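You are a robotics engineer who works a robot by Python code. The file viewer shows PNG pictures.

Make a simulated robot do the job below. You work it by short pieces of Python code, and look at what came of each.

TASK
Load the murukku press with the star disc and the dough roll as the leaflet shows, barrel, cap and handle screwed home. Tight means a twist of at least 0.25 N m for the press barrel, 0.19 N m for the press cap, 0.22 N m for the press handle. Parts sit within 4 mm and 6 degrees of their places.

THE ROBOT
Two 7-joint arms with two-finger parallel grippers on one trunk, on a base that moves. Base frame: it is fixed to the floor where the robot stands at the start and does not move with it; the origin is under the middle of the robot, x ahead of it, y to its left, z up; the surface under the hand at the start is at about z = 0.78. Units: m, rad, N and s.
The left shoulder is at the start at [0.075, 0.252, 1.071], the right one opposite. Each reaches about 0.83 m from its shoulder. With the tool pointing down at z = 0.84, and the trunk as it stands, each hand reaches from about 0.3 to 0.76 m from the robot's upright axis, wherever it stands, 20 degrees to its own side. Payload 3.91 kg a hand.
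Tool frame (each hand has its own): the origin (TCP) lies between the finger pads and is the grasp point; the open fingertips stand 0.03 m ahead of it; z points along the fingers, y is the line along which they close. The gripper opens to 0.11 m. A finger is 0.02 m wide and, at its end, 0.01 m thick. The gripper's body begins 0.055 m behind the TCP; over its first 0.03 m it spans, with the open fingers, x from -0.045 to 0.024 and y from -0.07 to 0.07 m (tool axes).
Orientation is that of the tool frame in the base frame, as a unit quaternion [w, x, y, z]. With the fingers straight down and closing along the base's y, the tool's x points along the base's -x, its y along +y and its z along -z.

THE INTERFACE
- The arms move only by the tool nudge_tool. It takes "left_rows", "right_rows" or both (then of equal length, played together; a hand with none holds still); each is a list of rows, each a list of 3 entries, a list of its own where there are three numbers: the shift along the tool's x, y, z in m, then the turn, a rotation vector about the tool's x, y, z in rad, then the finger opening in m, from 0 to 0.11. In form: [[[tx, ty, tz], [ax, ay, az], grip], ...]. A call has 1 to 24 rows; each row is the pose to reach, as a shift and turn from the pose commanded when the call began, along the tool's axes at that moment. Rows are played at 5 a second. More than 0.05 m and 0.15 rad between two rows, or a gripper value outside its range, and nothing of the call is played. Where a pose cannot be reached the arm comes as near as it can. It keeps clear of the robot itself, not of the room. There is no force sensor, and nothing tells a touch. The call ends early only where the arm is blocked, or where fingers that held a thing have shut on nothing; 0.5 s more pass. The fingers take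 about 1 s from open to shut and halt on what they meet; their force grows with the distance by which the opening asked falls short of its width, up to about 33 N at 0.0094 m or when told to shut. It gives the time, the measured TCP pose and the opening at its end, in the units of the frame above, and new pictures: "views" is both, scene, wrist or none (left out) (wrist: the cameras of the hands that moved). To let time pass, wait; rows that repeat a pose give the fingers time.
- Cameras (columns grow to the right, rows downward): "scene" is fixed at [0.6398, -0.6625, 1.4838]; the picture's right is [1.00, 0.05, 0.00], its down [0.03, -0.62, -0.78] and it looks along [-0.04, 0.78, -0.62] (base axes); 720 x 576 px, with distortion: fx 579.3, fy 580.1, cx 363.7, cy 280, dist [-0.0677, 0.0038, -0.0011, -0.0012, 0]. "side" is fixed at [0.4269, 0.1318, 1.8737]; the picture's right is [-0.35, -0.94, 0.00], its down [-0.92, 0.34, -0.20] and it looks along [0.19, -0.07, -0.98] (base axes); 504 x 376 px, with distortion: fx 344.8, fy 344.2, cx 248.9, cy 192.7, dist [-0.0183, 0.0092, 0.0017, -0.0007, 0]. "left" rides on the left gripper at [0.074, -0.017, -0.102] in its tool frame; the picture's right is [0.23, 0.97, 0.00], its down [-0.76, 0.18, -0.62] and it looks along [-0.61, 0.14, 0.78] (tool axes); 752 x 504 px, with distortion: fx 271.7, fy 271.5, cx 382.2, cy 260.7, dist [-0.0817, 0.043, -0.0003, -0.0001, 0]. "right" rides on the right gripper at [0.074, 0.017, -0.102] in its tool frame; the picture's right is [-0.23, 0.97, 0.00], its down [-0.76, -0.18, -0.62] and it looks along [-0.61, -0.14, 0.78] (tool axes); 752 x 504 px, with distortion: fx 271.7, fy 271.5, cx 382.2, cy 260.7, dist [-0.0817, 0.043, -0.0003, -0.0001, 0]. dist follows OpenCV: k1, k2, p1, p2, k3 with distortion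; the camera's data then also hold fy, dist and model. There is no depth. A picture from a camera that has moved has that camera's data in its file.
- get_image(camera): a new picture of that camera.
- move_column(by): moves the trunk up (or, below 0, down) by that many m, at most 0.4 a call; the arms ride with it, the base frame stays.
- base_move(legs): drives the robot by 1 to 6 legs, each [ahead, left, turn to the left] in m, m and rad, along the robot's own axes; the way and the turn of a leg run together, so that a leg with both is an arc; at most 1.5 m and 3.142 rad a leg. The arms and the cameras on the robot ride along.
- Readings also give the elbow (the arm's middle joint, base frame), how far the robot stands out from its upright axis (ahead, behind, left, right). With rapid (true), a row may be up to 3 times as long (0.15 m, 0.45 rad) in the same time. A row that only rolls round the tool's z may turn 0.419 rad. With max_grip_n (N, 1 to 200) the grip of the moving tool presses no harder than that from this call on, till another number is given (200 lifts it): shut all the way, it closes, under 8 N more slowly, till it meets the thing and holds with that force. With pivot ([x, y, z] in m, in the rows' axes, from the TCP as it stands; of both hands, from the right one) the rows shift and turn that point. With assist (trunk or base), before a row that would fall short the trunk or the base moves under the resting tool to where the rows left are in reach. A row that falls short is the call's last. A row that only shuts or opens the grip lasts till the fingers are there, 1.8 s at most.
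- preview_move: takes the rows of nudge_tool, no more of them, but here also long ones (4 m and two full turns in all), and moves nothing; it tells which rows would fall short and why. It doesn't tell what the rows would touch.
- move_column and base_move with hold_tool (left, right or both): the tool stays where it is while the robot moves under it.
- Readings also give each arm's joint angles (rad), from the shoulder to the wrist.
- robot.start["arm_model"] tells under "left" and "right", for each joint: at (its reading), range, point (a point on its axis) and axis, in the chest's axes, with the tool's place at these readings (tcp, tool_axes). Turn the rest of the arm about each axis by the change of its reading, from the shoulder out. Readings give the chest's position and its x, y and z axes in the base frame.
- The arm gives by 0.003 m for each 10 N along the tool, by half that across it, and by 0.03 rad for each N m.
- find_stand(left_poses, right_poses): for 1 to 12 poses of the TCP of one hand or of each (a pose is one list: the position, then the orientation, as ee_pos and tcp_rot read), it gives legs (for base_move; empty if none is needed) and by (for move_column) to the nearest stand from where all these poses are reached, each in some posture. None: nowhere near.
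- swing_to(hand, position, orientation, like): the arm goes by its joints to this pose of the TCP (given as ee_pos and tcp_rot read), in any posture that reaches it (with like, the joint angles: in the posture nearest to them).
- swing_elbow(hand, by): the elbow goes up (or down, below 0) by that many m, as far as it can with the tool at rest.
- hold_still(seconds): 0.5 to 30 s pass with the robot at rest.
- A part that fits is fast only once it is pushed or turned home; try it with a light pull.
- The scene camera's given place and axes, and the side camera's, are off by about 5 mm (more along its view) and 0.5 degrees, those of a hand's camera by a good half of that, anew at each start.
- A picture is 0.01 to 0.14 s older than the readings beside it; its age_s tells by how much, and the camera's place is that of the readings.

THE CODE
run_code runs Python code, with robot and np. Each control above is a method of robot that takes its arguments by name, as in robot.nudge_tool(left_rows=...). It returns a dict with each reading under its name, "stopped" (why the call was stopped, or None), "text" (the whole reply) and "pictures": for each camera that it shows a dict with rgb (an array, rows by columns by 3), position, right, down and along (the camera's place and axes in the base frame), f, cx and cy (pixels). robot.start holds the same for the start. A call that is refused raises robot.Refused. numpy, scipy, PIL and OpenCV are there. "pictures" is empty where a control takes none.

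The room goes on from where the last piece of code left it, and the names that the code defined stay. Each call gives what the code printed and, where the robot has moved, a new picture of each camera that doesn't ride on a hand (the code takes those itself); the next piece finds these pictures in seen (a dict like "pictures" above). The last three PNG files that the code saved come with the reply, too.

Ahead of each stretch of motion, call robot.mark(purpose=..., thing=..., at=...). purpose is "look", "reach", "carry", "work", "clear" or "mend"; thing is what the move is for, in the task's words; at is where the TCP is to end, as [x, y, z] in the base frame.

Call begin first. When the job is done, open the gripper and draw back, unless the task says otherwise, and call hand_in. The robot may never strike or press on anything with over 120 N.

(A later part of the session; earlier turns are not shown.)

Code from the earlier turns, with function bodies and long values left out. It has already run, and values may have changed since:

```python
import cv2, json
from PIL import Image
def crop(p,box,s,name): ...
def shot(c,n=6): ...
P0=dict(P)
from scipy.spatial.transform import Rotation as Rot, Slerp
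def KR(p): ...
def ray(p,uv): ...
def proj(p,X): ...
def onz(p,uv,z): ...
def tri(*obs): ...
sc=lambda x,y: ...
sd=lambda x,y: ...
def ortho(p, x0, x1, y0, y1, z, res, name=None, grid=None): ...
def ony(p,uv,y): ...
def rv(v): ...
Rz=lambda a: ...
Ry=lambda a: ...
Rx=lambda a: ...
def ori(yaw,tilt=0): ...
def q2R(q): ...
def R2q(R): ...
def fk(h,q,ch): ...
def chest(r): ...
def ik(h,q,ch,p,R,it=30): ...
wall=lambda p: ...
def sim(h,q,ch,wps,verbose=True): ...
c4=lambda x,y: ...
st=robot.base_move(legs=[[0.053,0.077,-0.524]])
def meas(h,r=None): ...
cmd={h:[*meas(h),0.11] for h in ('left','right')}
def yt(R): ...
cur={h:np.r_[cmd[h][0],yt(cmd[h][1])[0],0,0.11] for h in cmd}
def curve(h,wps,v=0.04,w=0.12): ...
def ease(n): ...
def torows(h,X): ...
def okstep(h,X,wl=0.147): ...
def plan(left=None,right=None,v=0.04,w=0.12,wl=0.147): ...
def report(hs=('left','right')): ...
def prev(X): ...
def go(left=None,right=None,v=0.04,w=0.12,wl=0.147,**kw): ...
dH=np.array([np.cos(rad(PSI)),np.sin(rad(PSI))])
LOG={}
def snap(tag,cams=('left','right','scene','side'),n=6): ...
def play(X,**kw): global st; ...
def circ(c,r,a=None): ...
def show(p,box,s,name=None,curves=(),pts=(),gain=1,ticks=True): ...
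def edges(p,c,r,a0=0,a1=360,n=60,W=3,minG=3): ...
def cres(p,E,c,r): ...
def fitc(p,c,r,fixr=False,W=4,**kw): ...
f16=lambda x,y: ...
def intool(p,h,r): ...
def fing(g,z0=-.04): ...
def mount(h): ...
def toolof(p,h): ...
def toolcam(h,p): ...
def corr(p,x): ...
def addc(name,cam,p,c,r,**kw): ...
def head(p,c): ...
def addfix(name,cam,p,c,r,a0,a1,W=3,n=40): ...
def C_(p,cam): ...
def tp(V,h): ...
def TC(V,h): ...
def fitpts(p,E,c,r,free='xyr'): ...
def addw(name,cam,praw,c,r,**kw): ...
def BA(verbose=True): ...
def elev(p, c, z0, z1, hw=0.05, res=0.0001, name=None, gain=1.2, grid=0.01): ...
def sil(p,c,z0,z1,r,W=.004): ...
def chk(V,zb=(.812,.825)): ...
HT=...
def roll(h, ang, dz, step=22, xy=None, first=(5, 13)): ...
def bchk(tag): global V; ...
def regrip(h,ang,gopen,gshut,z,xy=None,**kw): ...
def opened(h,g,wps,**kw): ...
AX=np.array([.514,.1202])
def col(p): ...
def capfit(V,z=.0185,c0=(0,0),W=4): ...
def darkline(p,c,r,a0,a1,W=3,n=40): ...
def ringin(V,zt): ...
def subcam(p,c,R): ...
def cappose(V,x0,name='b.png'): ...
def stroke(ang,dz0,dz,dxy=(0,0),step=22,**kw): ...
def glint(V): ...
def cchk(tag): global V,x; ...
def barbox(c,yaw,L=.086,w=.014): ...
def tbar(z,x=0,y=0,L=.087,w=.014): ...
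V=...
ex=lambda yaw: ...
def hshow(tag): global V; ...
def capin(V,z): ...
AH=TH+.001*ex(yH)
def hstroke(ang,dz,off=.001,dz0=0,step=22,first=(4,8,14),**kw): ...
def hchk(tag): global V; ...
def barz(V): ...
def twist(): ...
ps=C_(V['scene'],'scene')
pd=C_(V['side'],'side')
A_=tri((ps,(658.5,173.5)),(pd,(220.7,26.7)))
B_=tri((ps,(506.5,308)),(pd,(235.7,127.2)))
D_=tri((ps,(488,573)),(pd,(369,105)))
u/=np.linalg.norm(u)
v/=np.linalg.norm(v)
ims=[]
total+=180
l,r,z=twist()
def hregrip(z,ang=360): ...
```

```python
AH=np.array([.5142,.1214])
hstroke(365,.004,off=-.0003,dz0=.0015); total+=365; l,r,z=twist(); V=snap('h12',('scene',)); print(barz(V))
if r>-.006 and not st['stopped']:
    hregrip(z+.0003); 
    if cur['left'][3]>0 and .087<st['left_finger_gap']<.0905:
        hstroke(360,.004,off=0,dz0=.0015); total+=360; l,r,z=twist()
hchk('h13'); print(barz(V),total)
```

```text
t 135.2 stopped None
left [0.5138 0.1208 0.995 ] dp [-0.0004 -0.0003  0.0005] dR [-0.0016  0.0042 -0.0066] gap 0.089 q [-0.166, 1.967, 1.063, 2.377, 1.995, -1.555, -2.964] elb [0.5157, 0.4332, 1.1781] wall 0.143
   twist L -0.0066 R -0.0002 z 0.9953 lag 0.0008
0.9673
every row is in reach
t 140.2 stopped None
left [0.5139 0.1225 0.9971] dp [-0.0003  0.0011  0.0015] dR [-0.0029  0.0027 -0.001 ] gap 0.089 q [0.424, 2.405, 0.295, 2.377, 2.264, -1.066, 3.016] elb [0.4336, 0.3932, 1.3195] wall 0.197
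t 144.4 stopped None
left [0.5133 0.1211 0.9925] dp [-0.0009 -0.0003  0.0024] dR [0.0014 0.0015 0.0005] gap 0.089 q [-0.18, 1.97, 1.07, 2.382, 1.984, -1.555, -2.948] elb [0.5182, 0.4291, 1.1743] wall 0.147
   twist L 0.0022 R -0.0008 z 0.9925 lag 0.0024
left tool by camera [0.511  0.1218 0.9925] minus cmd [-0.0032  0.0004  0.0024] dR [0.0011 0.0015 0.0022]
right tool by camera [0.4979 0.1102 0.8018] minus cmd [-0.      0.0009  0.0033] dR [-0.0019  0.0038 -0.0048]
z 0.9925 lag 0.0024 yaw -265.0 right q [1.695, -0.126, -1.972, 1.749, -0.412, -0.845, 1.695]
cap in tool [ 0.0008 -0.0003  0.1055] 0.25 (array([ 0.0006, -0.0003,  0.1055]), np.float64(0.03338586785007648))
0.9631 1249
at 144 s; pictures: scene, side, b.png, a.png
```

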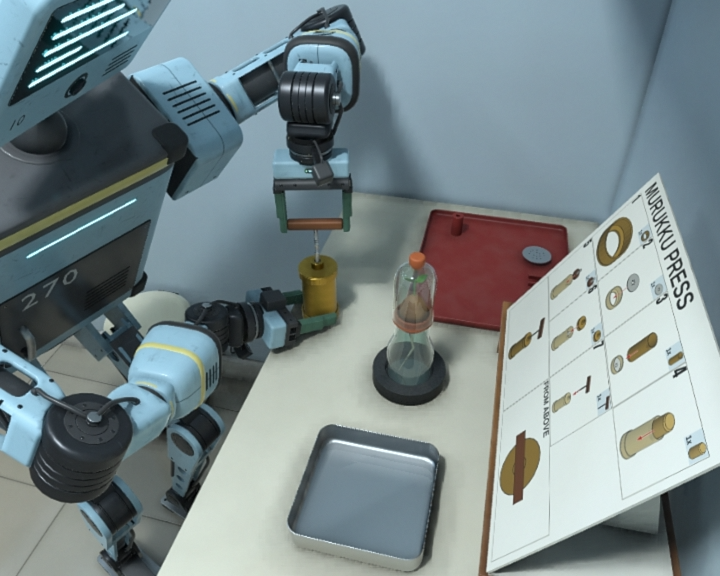

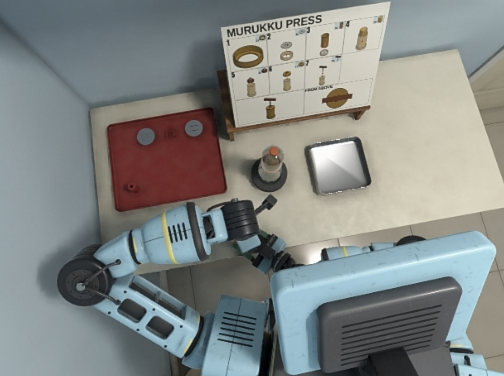

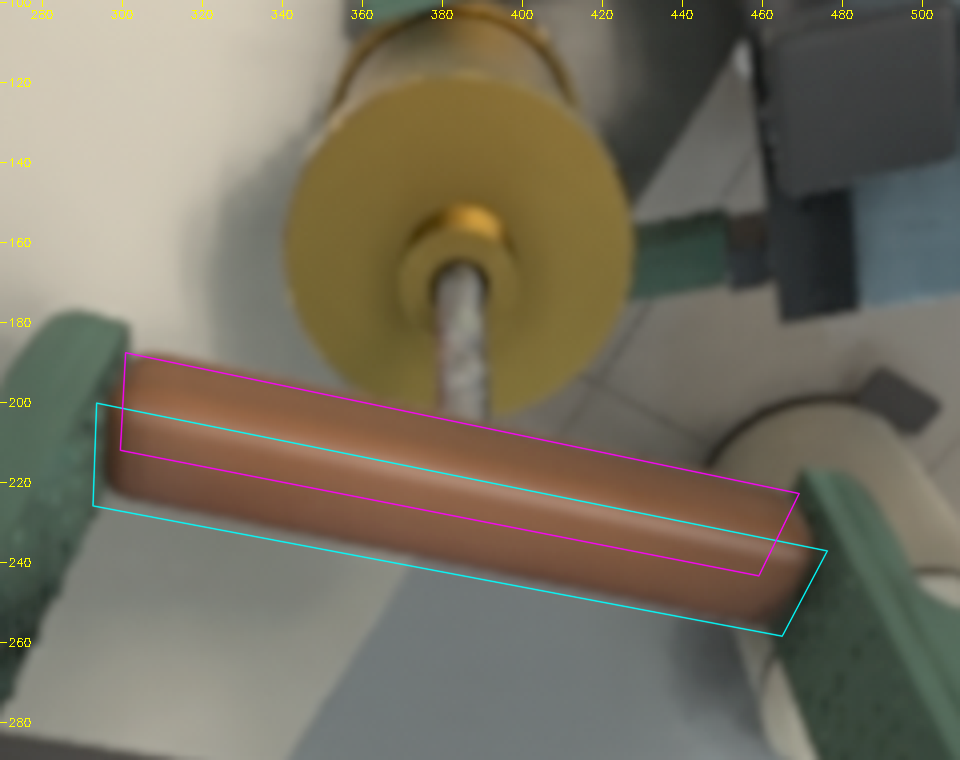

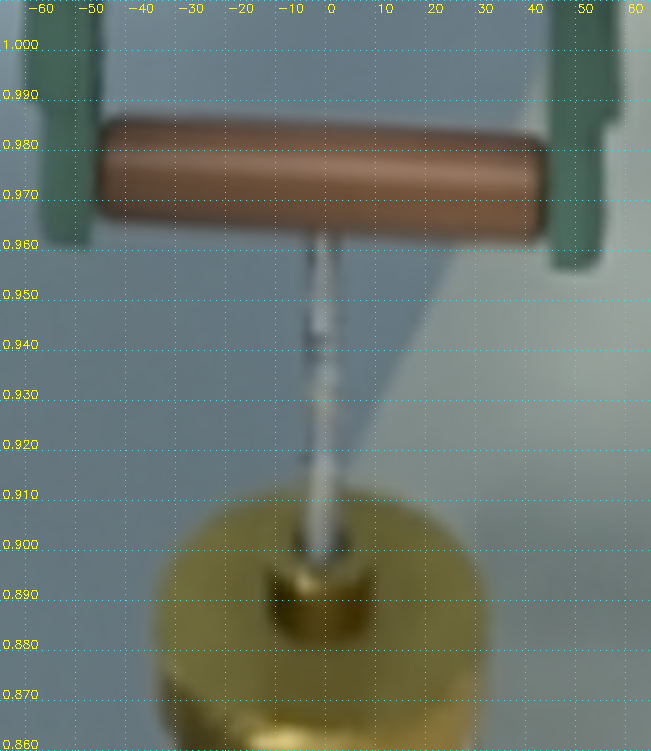

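```python
hregrip(.9912)
if cur['left'][3]>0 and .087<st['left_finger_gap']<.0905:
    for i,a in enumerate((200,160)):
        hstroke(a,a/360*.004,off=0,dz0=.001 if i==0 else 0,step=20); total+=a; l,r,z=twist()
        if r<-.006 or st['stopped']: break
hchk('h14'); print(barz(V),total)
```

```text
every row is in reach
t 149.8 stopped None
left [0.5138 0.1219 0.9927] dp [-0.0004  0.0005  0.0015] dR [-0.0031  0.0055  0.0018] gap 0.089 q [0.414, 2.416, 0.283, 2.382, 2.26, -1.044, 3.012] elb [0.4359, 0.3848, 1.3176] wall 0.205
t 152.6 stopped None
left [0.5144 0.1218 0.9891] dp [0.0002 0.0004 0.0011] dR [-0.002 -0.004 -0.002] gap 0.089 q [0.056, 2.04, 0.785, 2.393, 2.014, -1.424, -0.209] elb [0.5041, 0.4294, 1.2102] wall 0.149
   twist L -0.0029 R -0.0032 z 0.9890 lag 0.0010
t 155.0 stopped None
left [0.5131 0.1222 0.9886] dp [-0.0011  0.0008  0.0024] dR [-0.0015  0.0014  0.0103] gap 0.0896 q [-0.162, 1.97, 1.033, 2.389, 1.974, -1.534, -2.941] elb [0.5175, 0.4319, 1.1794] wall 0.144
   twist L 0.0137 R -0.0023 z 0.9884 lag 0.0022
left tool by camera [0.5125 0.1231 0.9882] minus cmd [-0.0017  0.0017  0.002 ] dR [-0.0017  0.0005  0.0137]
right tool by camera [0.4973 0.1118 0.8003] minus cmd [-0.0007  0.0025  0.0018] dR [-0.0018  0.005  -0.0063]
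z 0.9884 lag 0.0022 yaw -265.0 right q [1.689, -0.129, -1.974, 1.745, -0.415, -0.846, 1.695]
cap in tool [-0.0006  0.      0.1014] 0.25 (array([-0.0008,  0.0001,  0.1014]), np.float64(0.03337222365039351))
0.962 1609
at 155 s; pictures: scene, side, b.png, a.png
```

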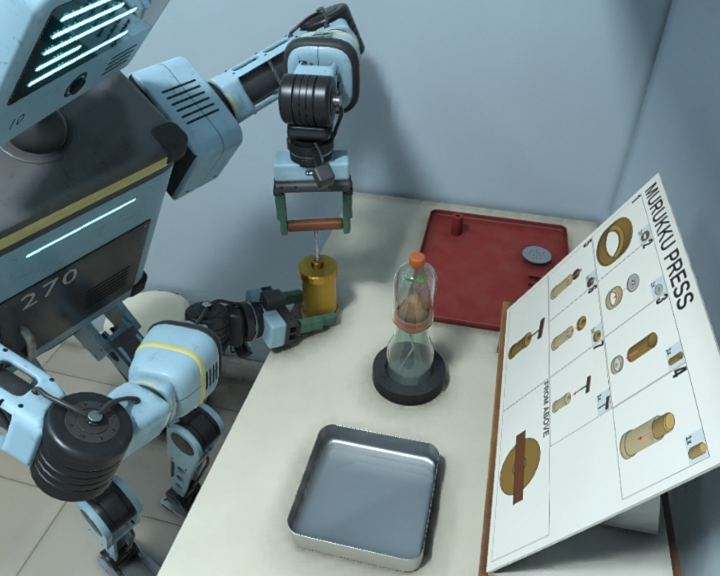

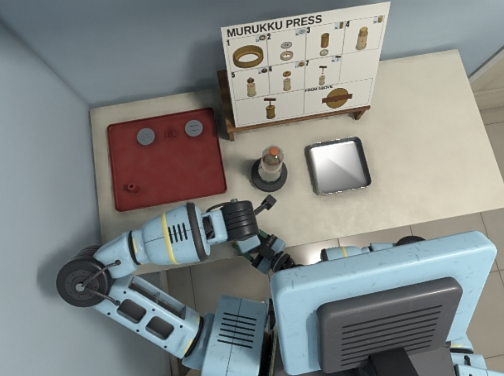

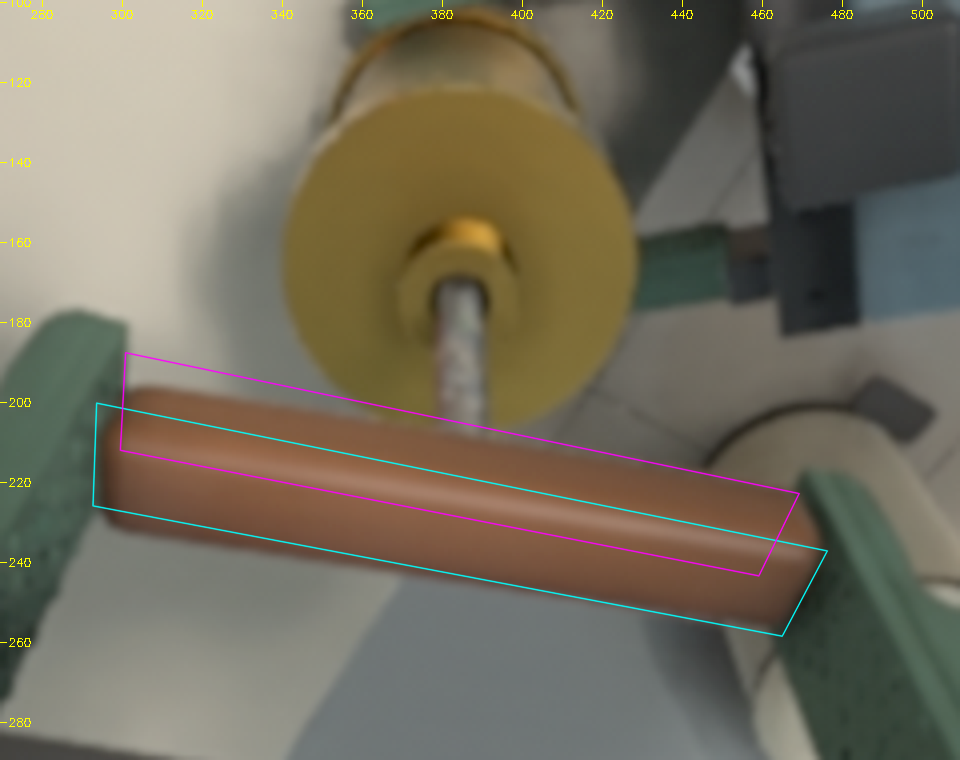

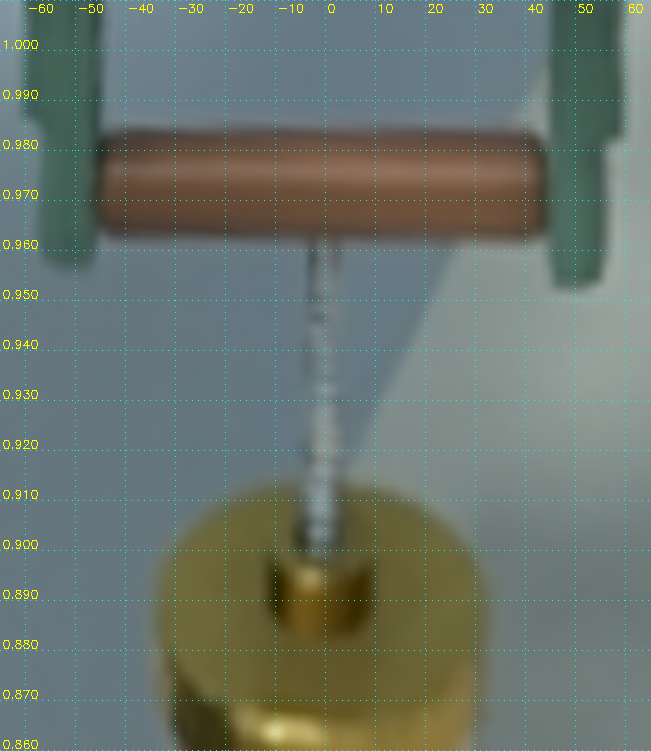

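```python
def shift(a,b,z0,z1,hw):
    A=elev(C_(a['scene'],'scene'),AX,z0,z1,hw,.0002)[1].mean(2).astype(np.float32); B=elev(C_(b['scene'],'scene'),AX,z0-.008,z1+.008,hw+.006,.0002)[1].mean(2).astype(np.float32)
    m=cv2.matchTemplate(B,A,cv2.TM_CCOEFF_NORMED); i,j=np.unravel_index(m.argmax(),m.shape); return 'dx %.4f dz %.4f'%(j*.0002-.006,.008-i*.0002)
print('cap',shift(LOG['h13'],V,.87,.915,.038)); print('barrel low',shift(LOG['h13'],V,.775,.83,.04))
for k in('h13','h14'):
    s_=LOG[k]['st']; print(k,s_['right_ee_pos'],s_['right_finger_gap'],sil(C_(LOG[k]['right'],'right'),AX,.822,.830,.030))
ims=[show(LOG[k]['right'],(320,195,480,315),4.2,gain=1.3) for k in ['h13','h14']];Image.fromarray(np.hstack(ims)).save('b.png')
ims=[show(LOG[k]['scene'],(270,195,360,340),6.5,gain=1.2) for k in ['h13','h14']];Image.fromarray(np.hstack(ims)).save('c.png')
```

```text
cap dx 0.0000 dz 0.0014
barrel low dx -0.0004 dz 0.0008
h13 [0.4978, 0.1102, 0.8008] 0.066 (np.float64(-0.001), np.float64(0.0299), array([ 0.4543, -0.8909]))
h14 [0.4967, 0.1118, 0.8007] 0.067 (np.float64(-0.0027), np.float64(0.0299), array([ 0.4413, -0.8973]))
at 155 s; pictures: b.png, c.png
```

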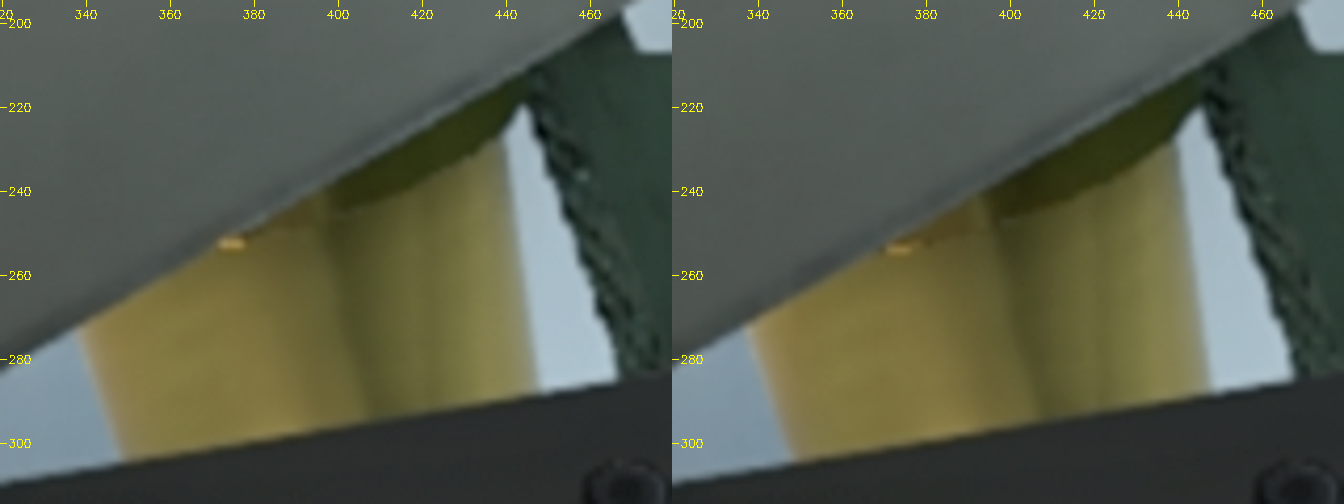

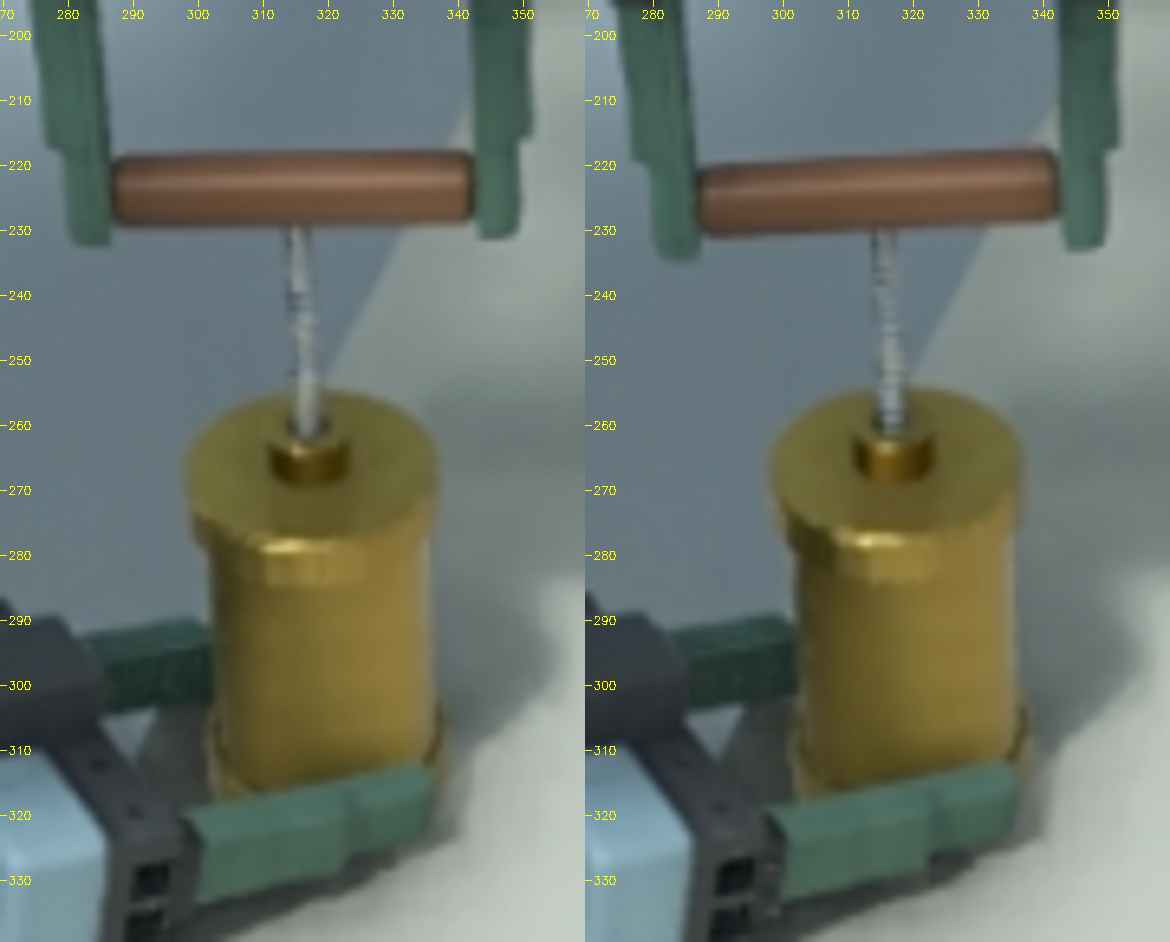

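```python
X=roll('left',4.5,0,step=1.5,first=(.3,1.2)); X['right']=np.tile(cur['right'],(len(X['left']),1)); prev(X)
play(X,max_grip_n=31); twist(); hchk('h15'); print(barz(V),shift(LOG['h14'],V,.87,.915,.038))
```

```text
4 rows: every row is in reach
t 156.2 stopped None
left [0.5127 0.122  0.9886] dp [-0.0015  0.0006  0.0024] dR [-0.0042  0.0014  0.0139] gap 0.0892 q [-0.298, 1.944, 1.192, 2.389, 1.958, -1.592, -2.995] elb [0.5211, 0.426, 1.161] wall 0.149
right [0.4971 0.1121 0.7995] dp [-0.0008  0.0028  0.001 ] dR [-0.0006  0.0038 -0.0148] gap 0.0658 q [1.689, -0.129, -1.972, 1.751, -0.41, -0.859, 1.689] elb [0.2871, -0.2861, 0.9234] wall 0.892
   twist L 0.0124 R -0.0109 z 0.9880 lag 0.0018
left tool by camera [0.5114 0.1217 0.9873] minus cmd [-0.0028  0.0003  0.0011] dR [-0.0055  0.0011  0.0124]
right tool by camera [0.4974 0.1105 0.8014] minus cmd [-0.0005  0.0012  0.0029] dR [-0.0006  0.0037 -0.0149]
z 0.988 lag 0.0018 yaw -269.5 right q [1.689, -0.129, -1.972, 1.751, -0.41, -0.859, 1.689]
cap in tool [-0.0002 -0.0001  0.101 ] 0.2 (array([-0.0005, -0.    ,  0.101 ]), np.float64(0.033321109818130565))
0.9615 dx -0.0004 dz 0.0000
at 156 s; pictures: scene, side, b.png, a.png
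```

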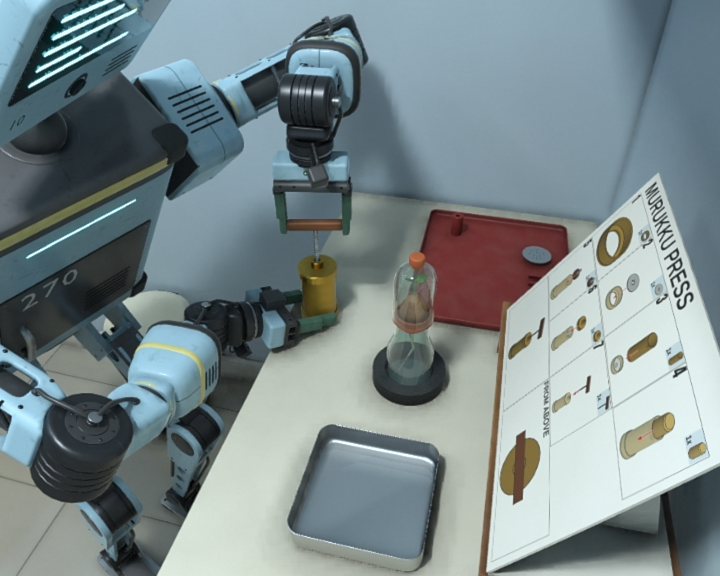

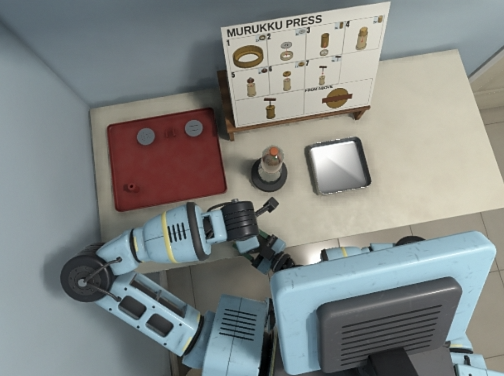

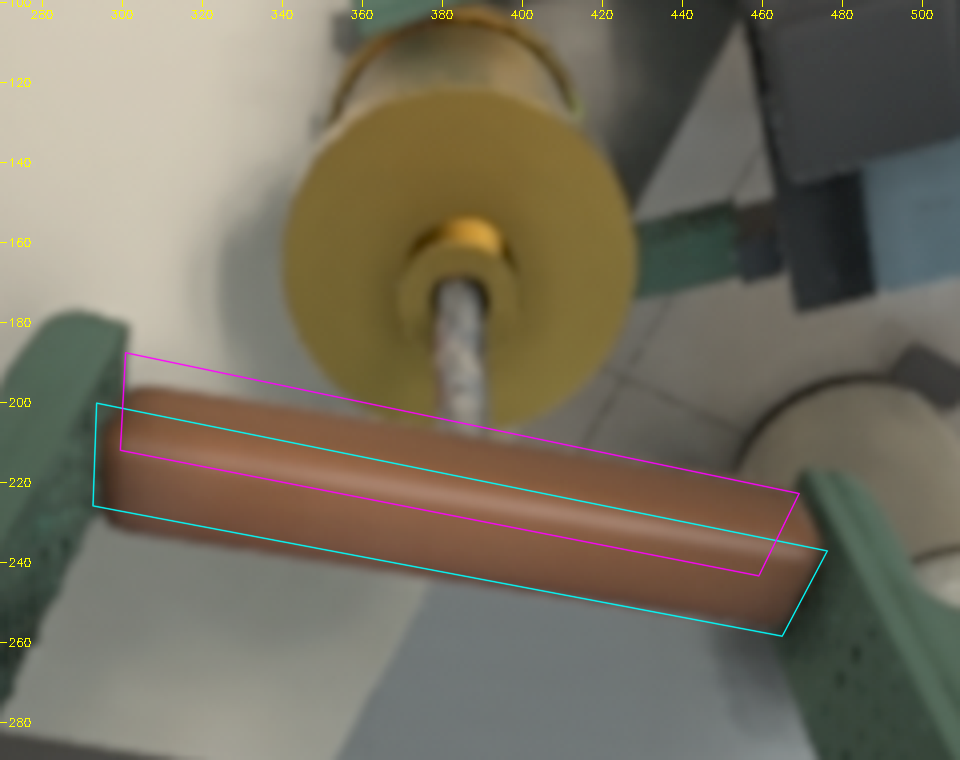

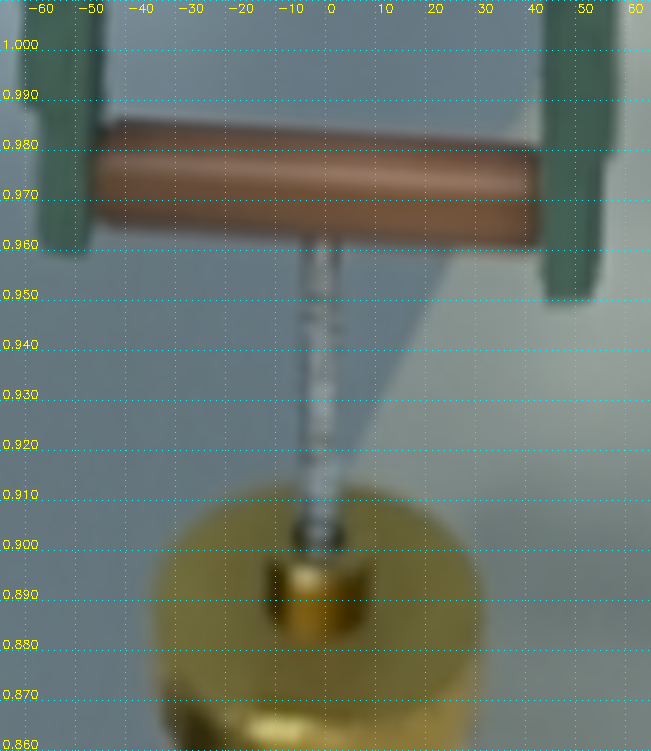

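```python
import inspect
print(cur, HT, dH, AX)
V=snap('pre')
```

```text
{'left': array([   0.5142,    0.1214,    0.9862, -269.5   ,    0.    ,    0.07  ]), 'right': array([ 0.4979,  0.1093,  0.7985, 35.    , 78.    ,  0.045 ])} [0.4979 0.1093] [0.8192 0.5736] [0.514  0.1202]
at 156 s; pictures: none, as the robot has not moved
```

```python
XL=opened('left',0.11,[[0.5142,0.1214,1.035,-268,0,0.11],[0.55,0.16,1.07,-258,0,0.11],[0.58,0.22,1.09,-245,0,0.11]])
print(np.round(XL['left'],4)); prev(XL)
```

```text
[[   0.5142    0.1214    0.9862 -269.5       0.        0.11  ]
 [   0.5142    0.1214    1.0057 -269.2723    0.        0.11  ]
 [   0.5143    0.1215    1.0367 -267.8627    0.        0.11  ]
 [   0.5385    0.1459    1.0623 -261.34      0.        0.11  ]
 [   0.561     0.1777    1.0784 -253.9188    0.        0.11  ]
 [   0.5744    0.2051    1.0874 -248.0305    0.        0.11  ]
 [   0.58      0.22      1.09   -245.        0.        0.11  ]]
7 rows: every row is in reach
at 156 s; pictures: scene, side
```

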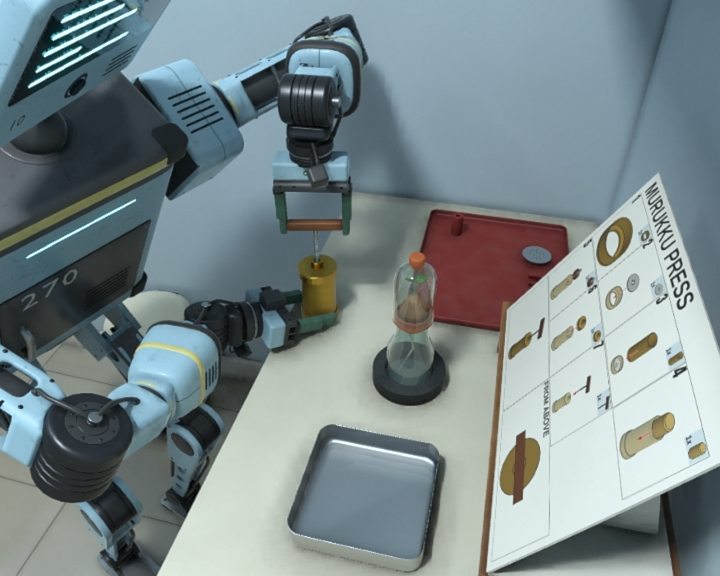

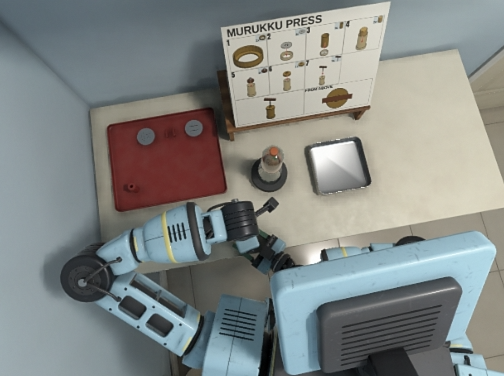

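```python
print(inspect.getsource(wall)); print(wall()); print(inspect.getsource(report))
print({k:v for k,v in st.items() if 'elbow' in k or 'joint' in k})
```

```text
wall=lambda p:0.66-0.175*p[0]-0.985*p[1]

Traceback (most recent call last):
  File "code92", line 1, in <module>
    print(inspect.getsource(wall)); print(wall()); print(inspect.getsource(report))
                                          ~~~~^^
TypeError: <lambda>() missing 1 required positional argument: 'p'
at 156 s; pictures: none, as the robot has not moved
```

```python
print({k:v for k,v in st.items() if 'elbow' in k or 'joint' in k})
report(['left','right'])
```

```text
{'left_joint angles': [-0.298, 1.944, 1.192, 2.389, 1.958, -1.592, -2.995], 'left_elbow': [0.5211, 0.426, 1.161], 'right_joint angles': [1.689, -0.129, -1.972, 1.751, -0.41, -0.859, 1.689], 'right_elbow': [0.2871, -0.2861, 0.9234], "left joints allow a turn about the tool's z of": [0.0, -6.283], "right joints allow a turn about the tool's z of": [2.967, -0.873]}
t 156.2 stopped None
left [0.5127 0.122  0.9886] dp [-0.0015  0.0006  0.0024] dR [-0.0042  0.0014  0.0139] gap 0.0892 q [-0.298, 1.944, 1.192, 2.389, 1.958, -1.592, -2.995] elb [0.5211, 0.426, 1.161] wall 0.149
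right [0.4971 0.1121 0.7995] dp [-0.0008  0.0028  0.001 ] dR [-0.0006  0.0038 -0.0148] gap 0.0658 q [1.689, -0.129, -1.972, 1.751, -0.41, -0.859, 1.689] elb [0.2871, -0.2861, 0.9234] wall 0.892
at 156 s; pictures: none, as the robot has not moved
```

```python
XL=opened('left',0.11,[[0.5142,0.1214,1.035,-268.5,0,0.11],[0.54,0.14,1.07,-260,0,0.11],[0.59,0.18,1.09,-248,0,0.11]])
prev(XL)
robot.mark(purpose='clear',thing='press handle',at=[0.59,0.18,1.09])
play(XL)
V=snap('relL')
print(barz(V))
```

```text
7 rows: every row is in reach
t 158.3 stopped None
left [0.5908 0.18   1.0915] dp [ 0.0008 -0.      0.0015] dR [-0.0017  0.0011  0.0003] gap 0.1101 q [-0.152, 1.878, 1.26, 2.03, 2.044, -1.918, -2.969] elb [0.5052, 0.453, 1.165] wall 0.125
0.9612
at 158 s; pictures: scene, side
```

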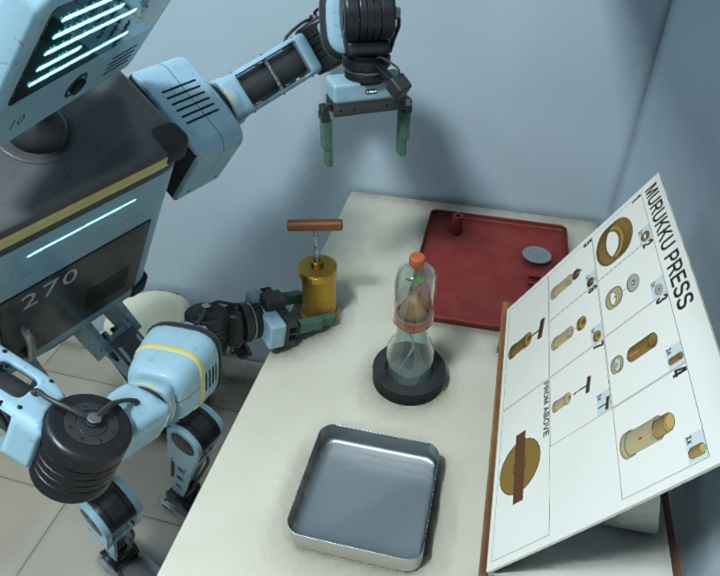

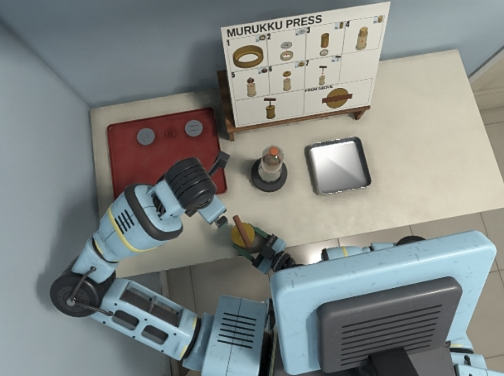

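```python
show(V['scene'],(260,200,380,350),6,'a.png')
show(V['right'],(0,0,752,504),1.5,'b.png')
show(V['side'],(210,0,400,140),5,'c.png')
XR=opened('right',0.098,[[*(HT-0.03*dH),0.81,35,77,0.098],[*(HT-0.10*dH),0.875,35,70,0.098]])
print(np.round(XR['right'],4)); prev(XR)
```

```text
[[ 0.4979  0.1093  0.7985 35.     78.      0.098 ]
 [ 0.4812  0.0976  0.8055 35.     77.4103  0.098 ]
 [ 0.4523  0.0773  0.8266 35.     75.3563  0.098 ]
 [ 0.4269  0.0595  0.8566 35.     72.0836  0.098 ]
 [ 0.416   0.0519  0.875  35.     70.      0.098 ]]
5 rows: every row is in reach
at 158 s; pictures: scene, side, a.png, b.png, c.png
```

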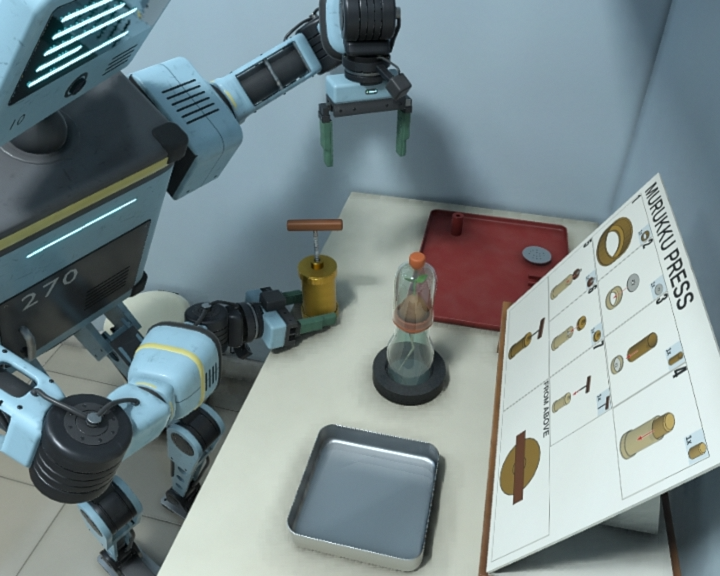

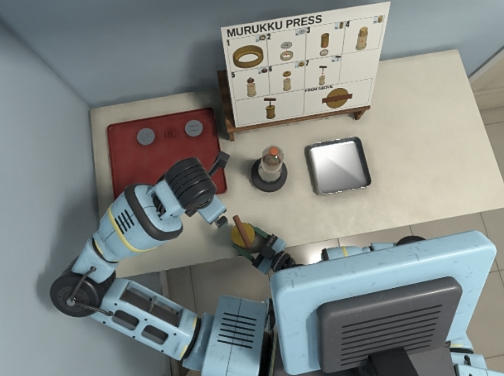

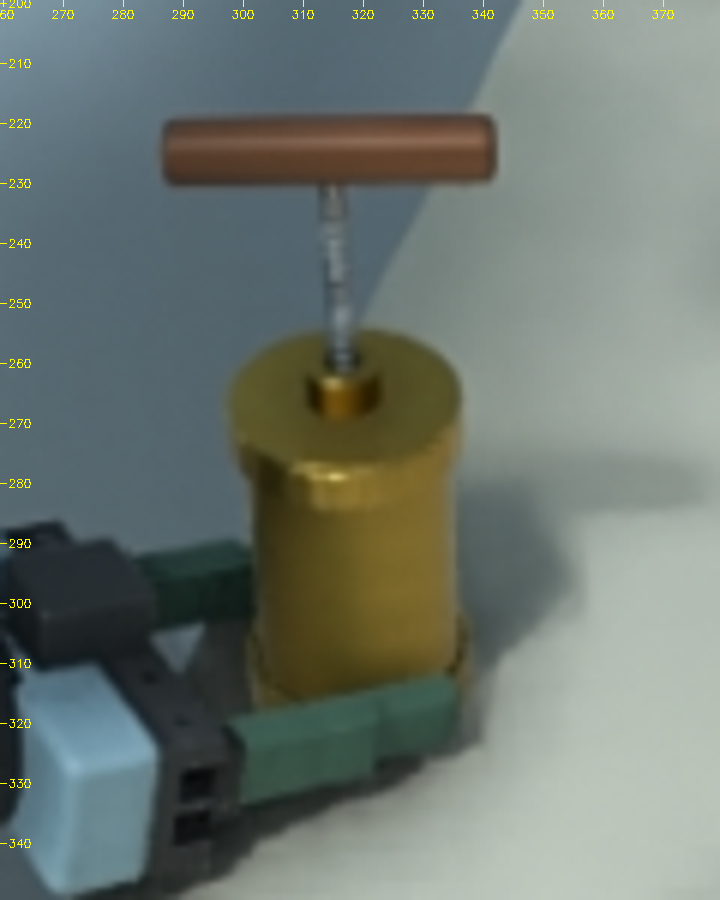

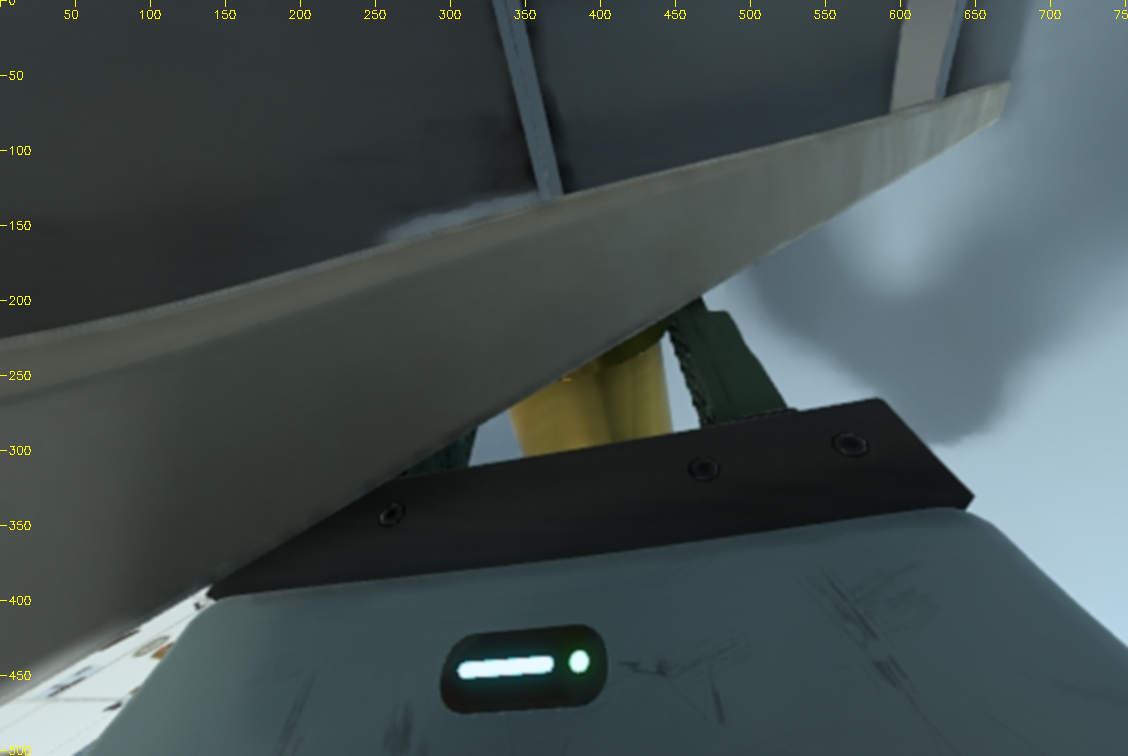

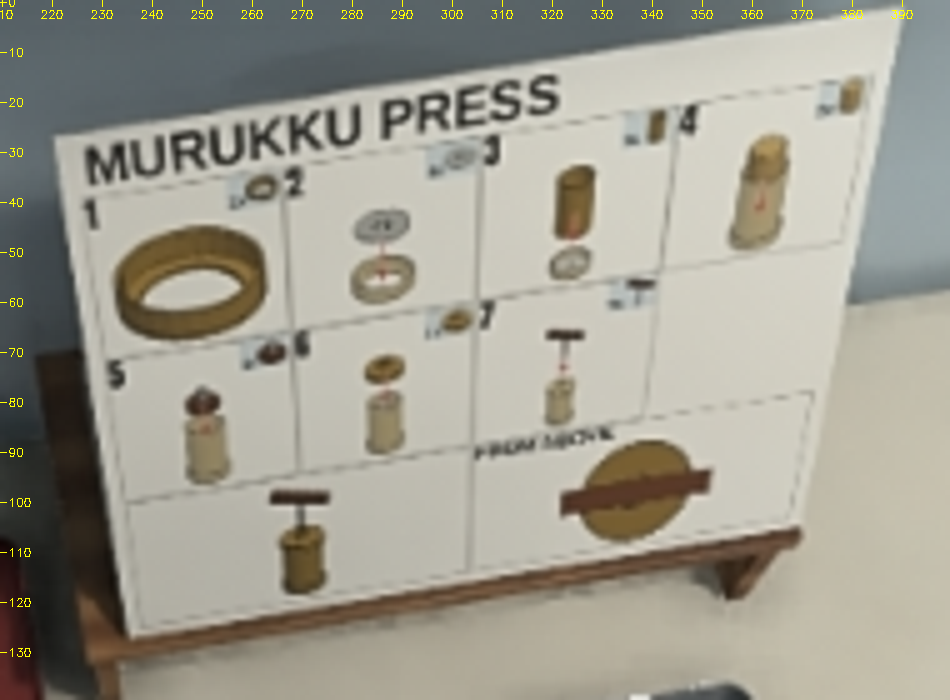

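```python
robot.mark(purpose='clear',thing='murukku press',at=[float(x) for x in XR['right'][-1][:3]])
play(XR)
V=snap('end')
print(barz(V))
elev(C_(V['scene'],'scene'),AX,0.76,1.0,0.07,0.0003,'a.png')
show(V['right'],(150,50,600,400),2.5,'b.png')
from PIL import Image
Image.fromarray(np.hstack([np.asarray(P0['side']['rgb']).astype(np.uint8),np.asarray(V['side']['rgb']).astype(np.uint8)])).resize((1512,564)).save('c.png')
```

```text
t 160.2 stopped None
right [0.4154 0.0521 0.8745] dp [-0.0006  0.0002 -0.0005] dR [ 0.0004  0.0011 -0.003 ] gap 0.098 q [1.927, 0.047, -1.925, 2.26, -0.066, -1.1, 1.559] elb [0.2896, -0.3542, 0.9957] wall 0.958
0.9612
Traceback (most recent call last):
  File "code96", line 5, in <module>
    elev(C_(V['scene'],'scene'),AX,0.76,1.0,0.07,0.0003,'a.png')
    ~~~~^^^^^^^^^^^^^^^^^^^^^^^^^^^^^^^^^^^^^^^^^^^^^^^^^^^^^^^^
  File "code30", line 12, in elev
    k=int(round((x+hw)/res)); im[::6,k]=(0,255,255); cv2.putText(im,'%d'%round(x*1000),(k+2,12),0,.4,(255,255,0),1)
                              ~~^^^^^^^
IndexError: index 467 is out of bounds for axis 1 with size 467
at 160 s; pictures: scene, side
```

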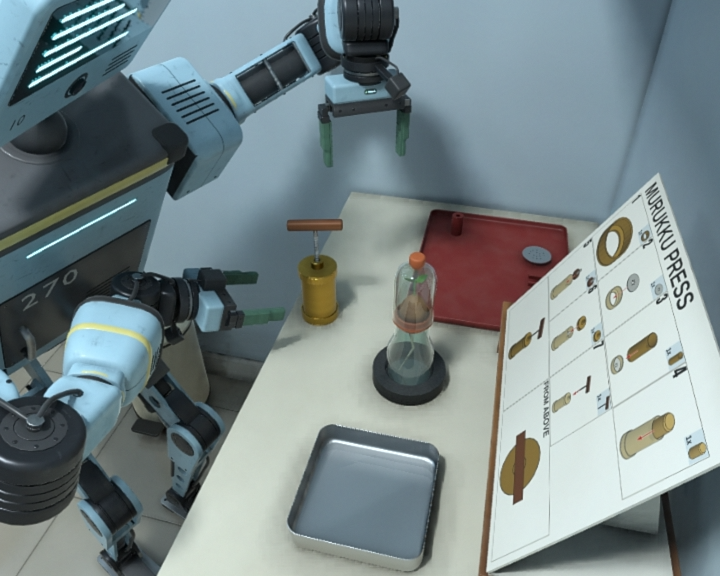

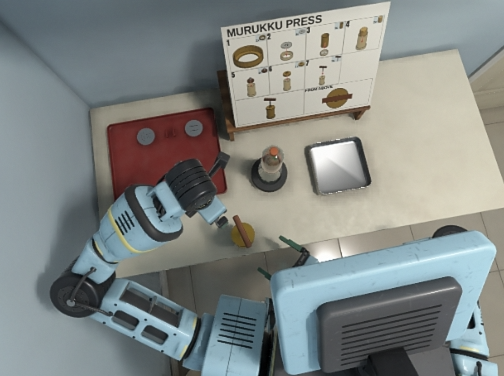

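```python
from PIL import Image
elev(C_(V['scene'],'scene'),AX,0.75,1.0,0.055,0.0003,'a.png')
show(V['right'],(150,0,650,400),2.2,'b.png')
def rgb(p): return np.clip(np.asarray(p['rgb']),0,255).astype(np.uint8)
top=np.hstack([rgb(P0['scene']),rgb(V['scene'])])
bot=np.asarray(Image.fromarray(np.hstack([rgb(P0['side']),rgb(V['side'])])).resize((1440,537)))
Image.fromarray(np.vstack([top,bot])).save('c.png')
```

```text
at 160 s; pictures: a.png, b.png, c.png
```

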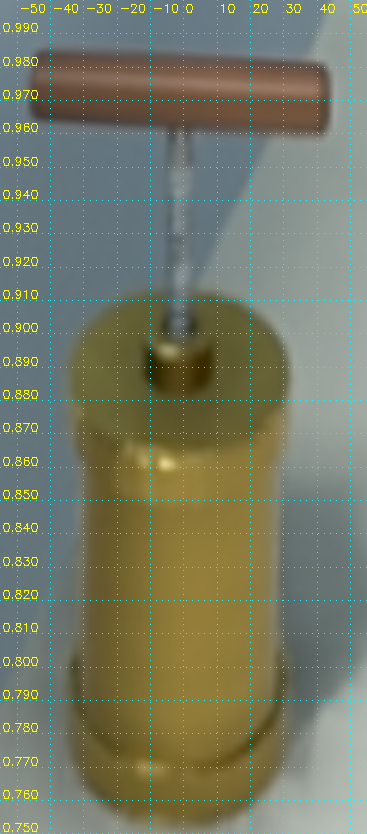

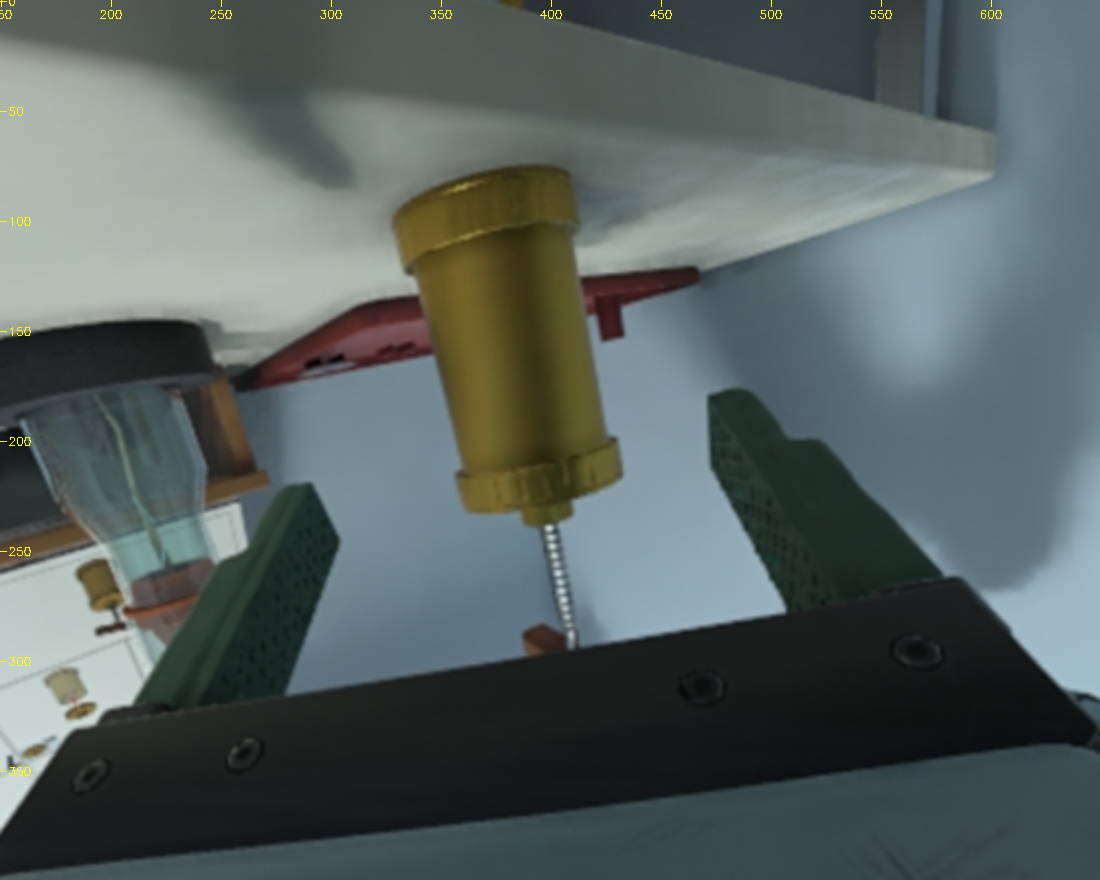

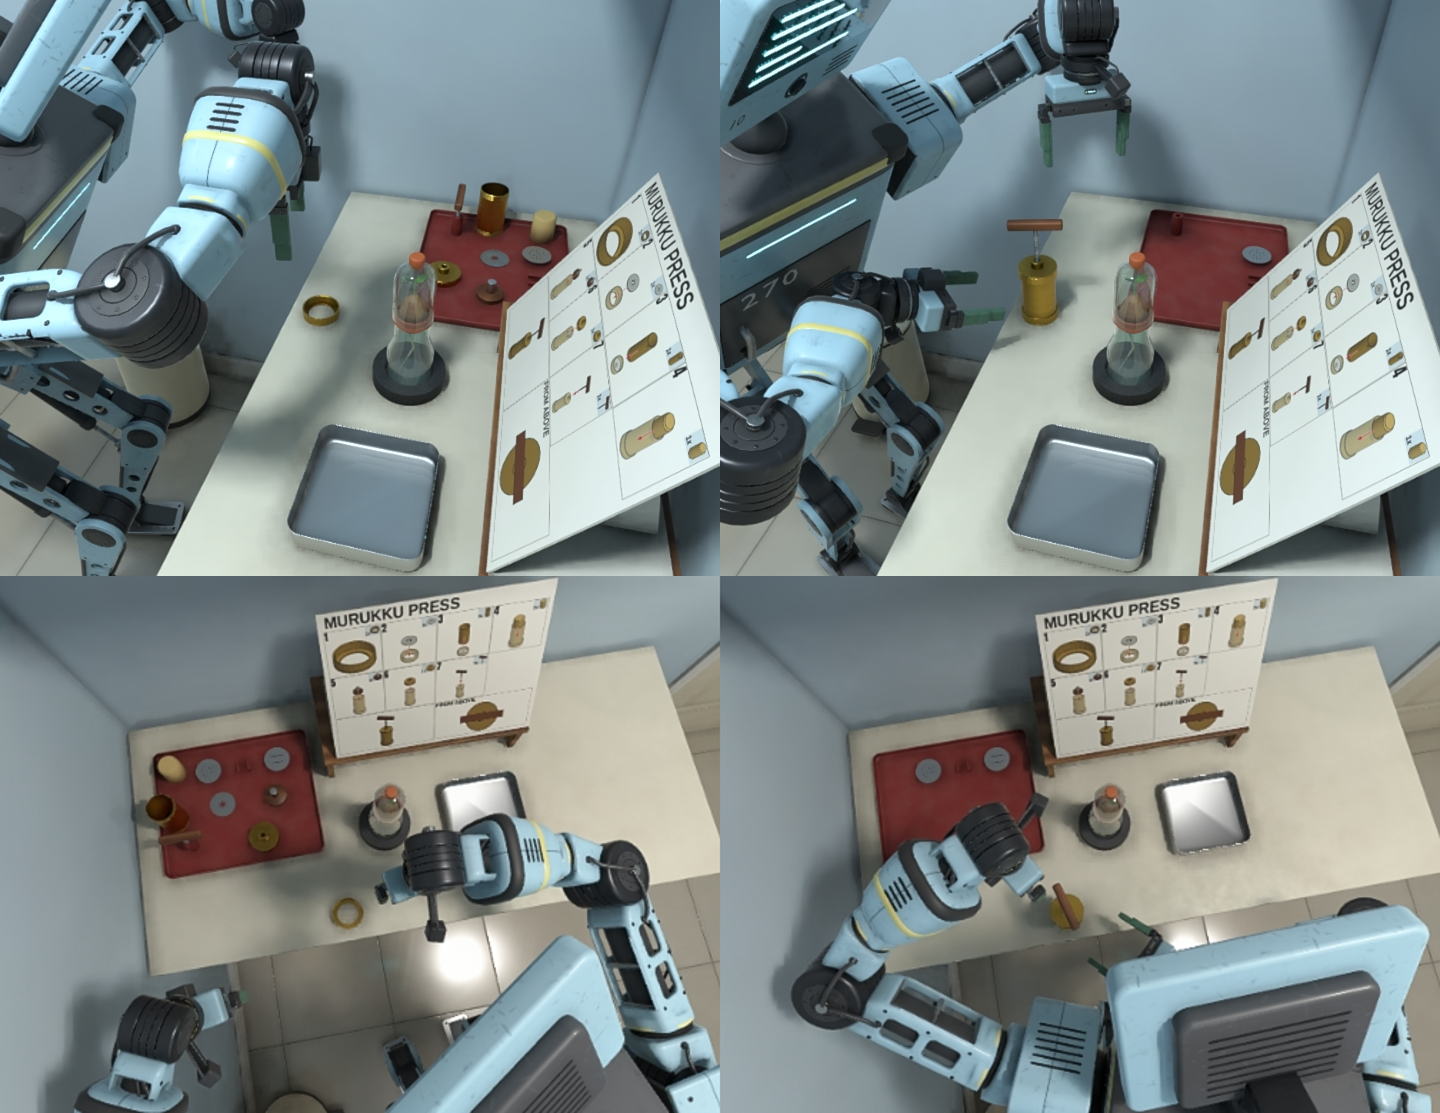

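Request:
hand_in()

```text
Handed in.
```

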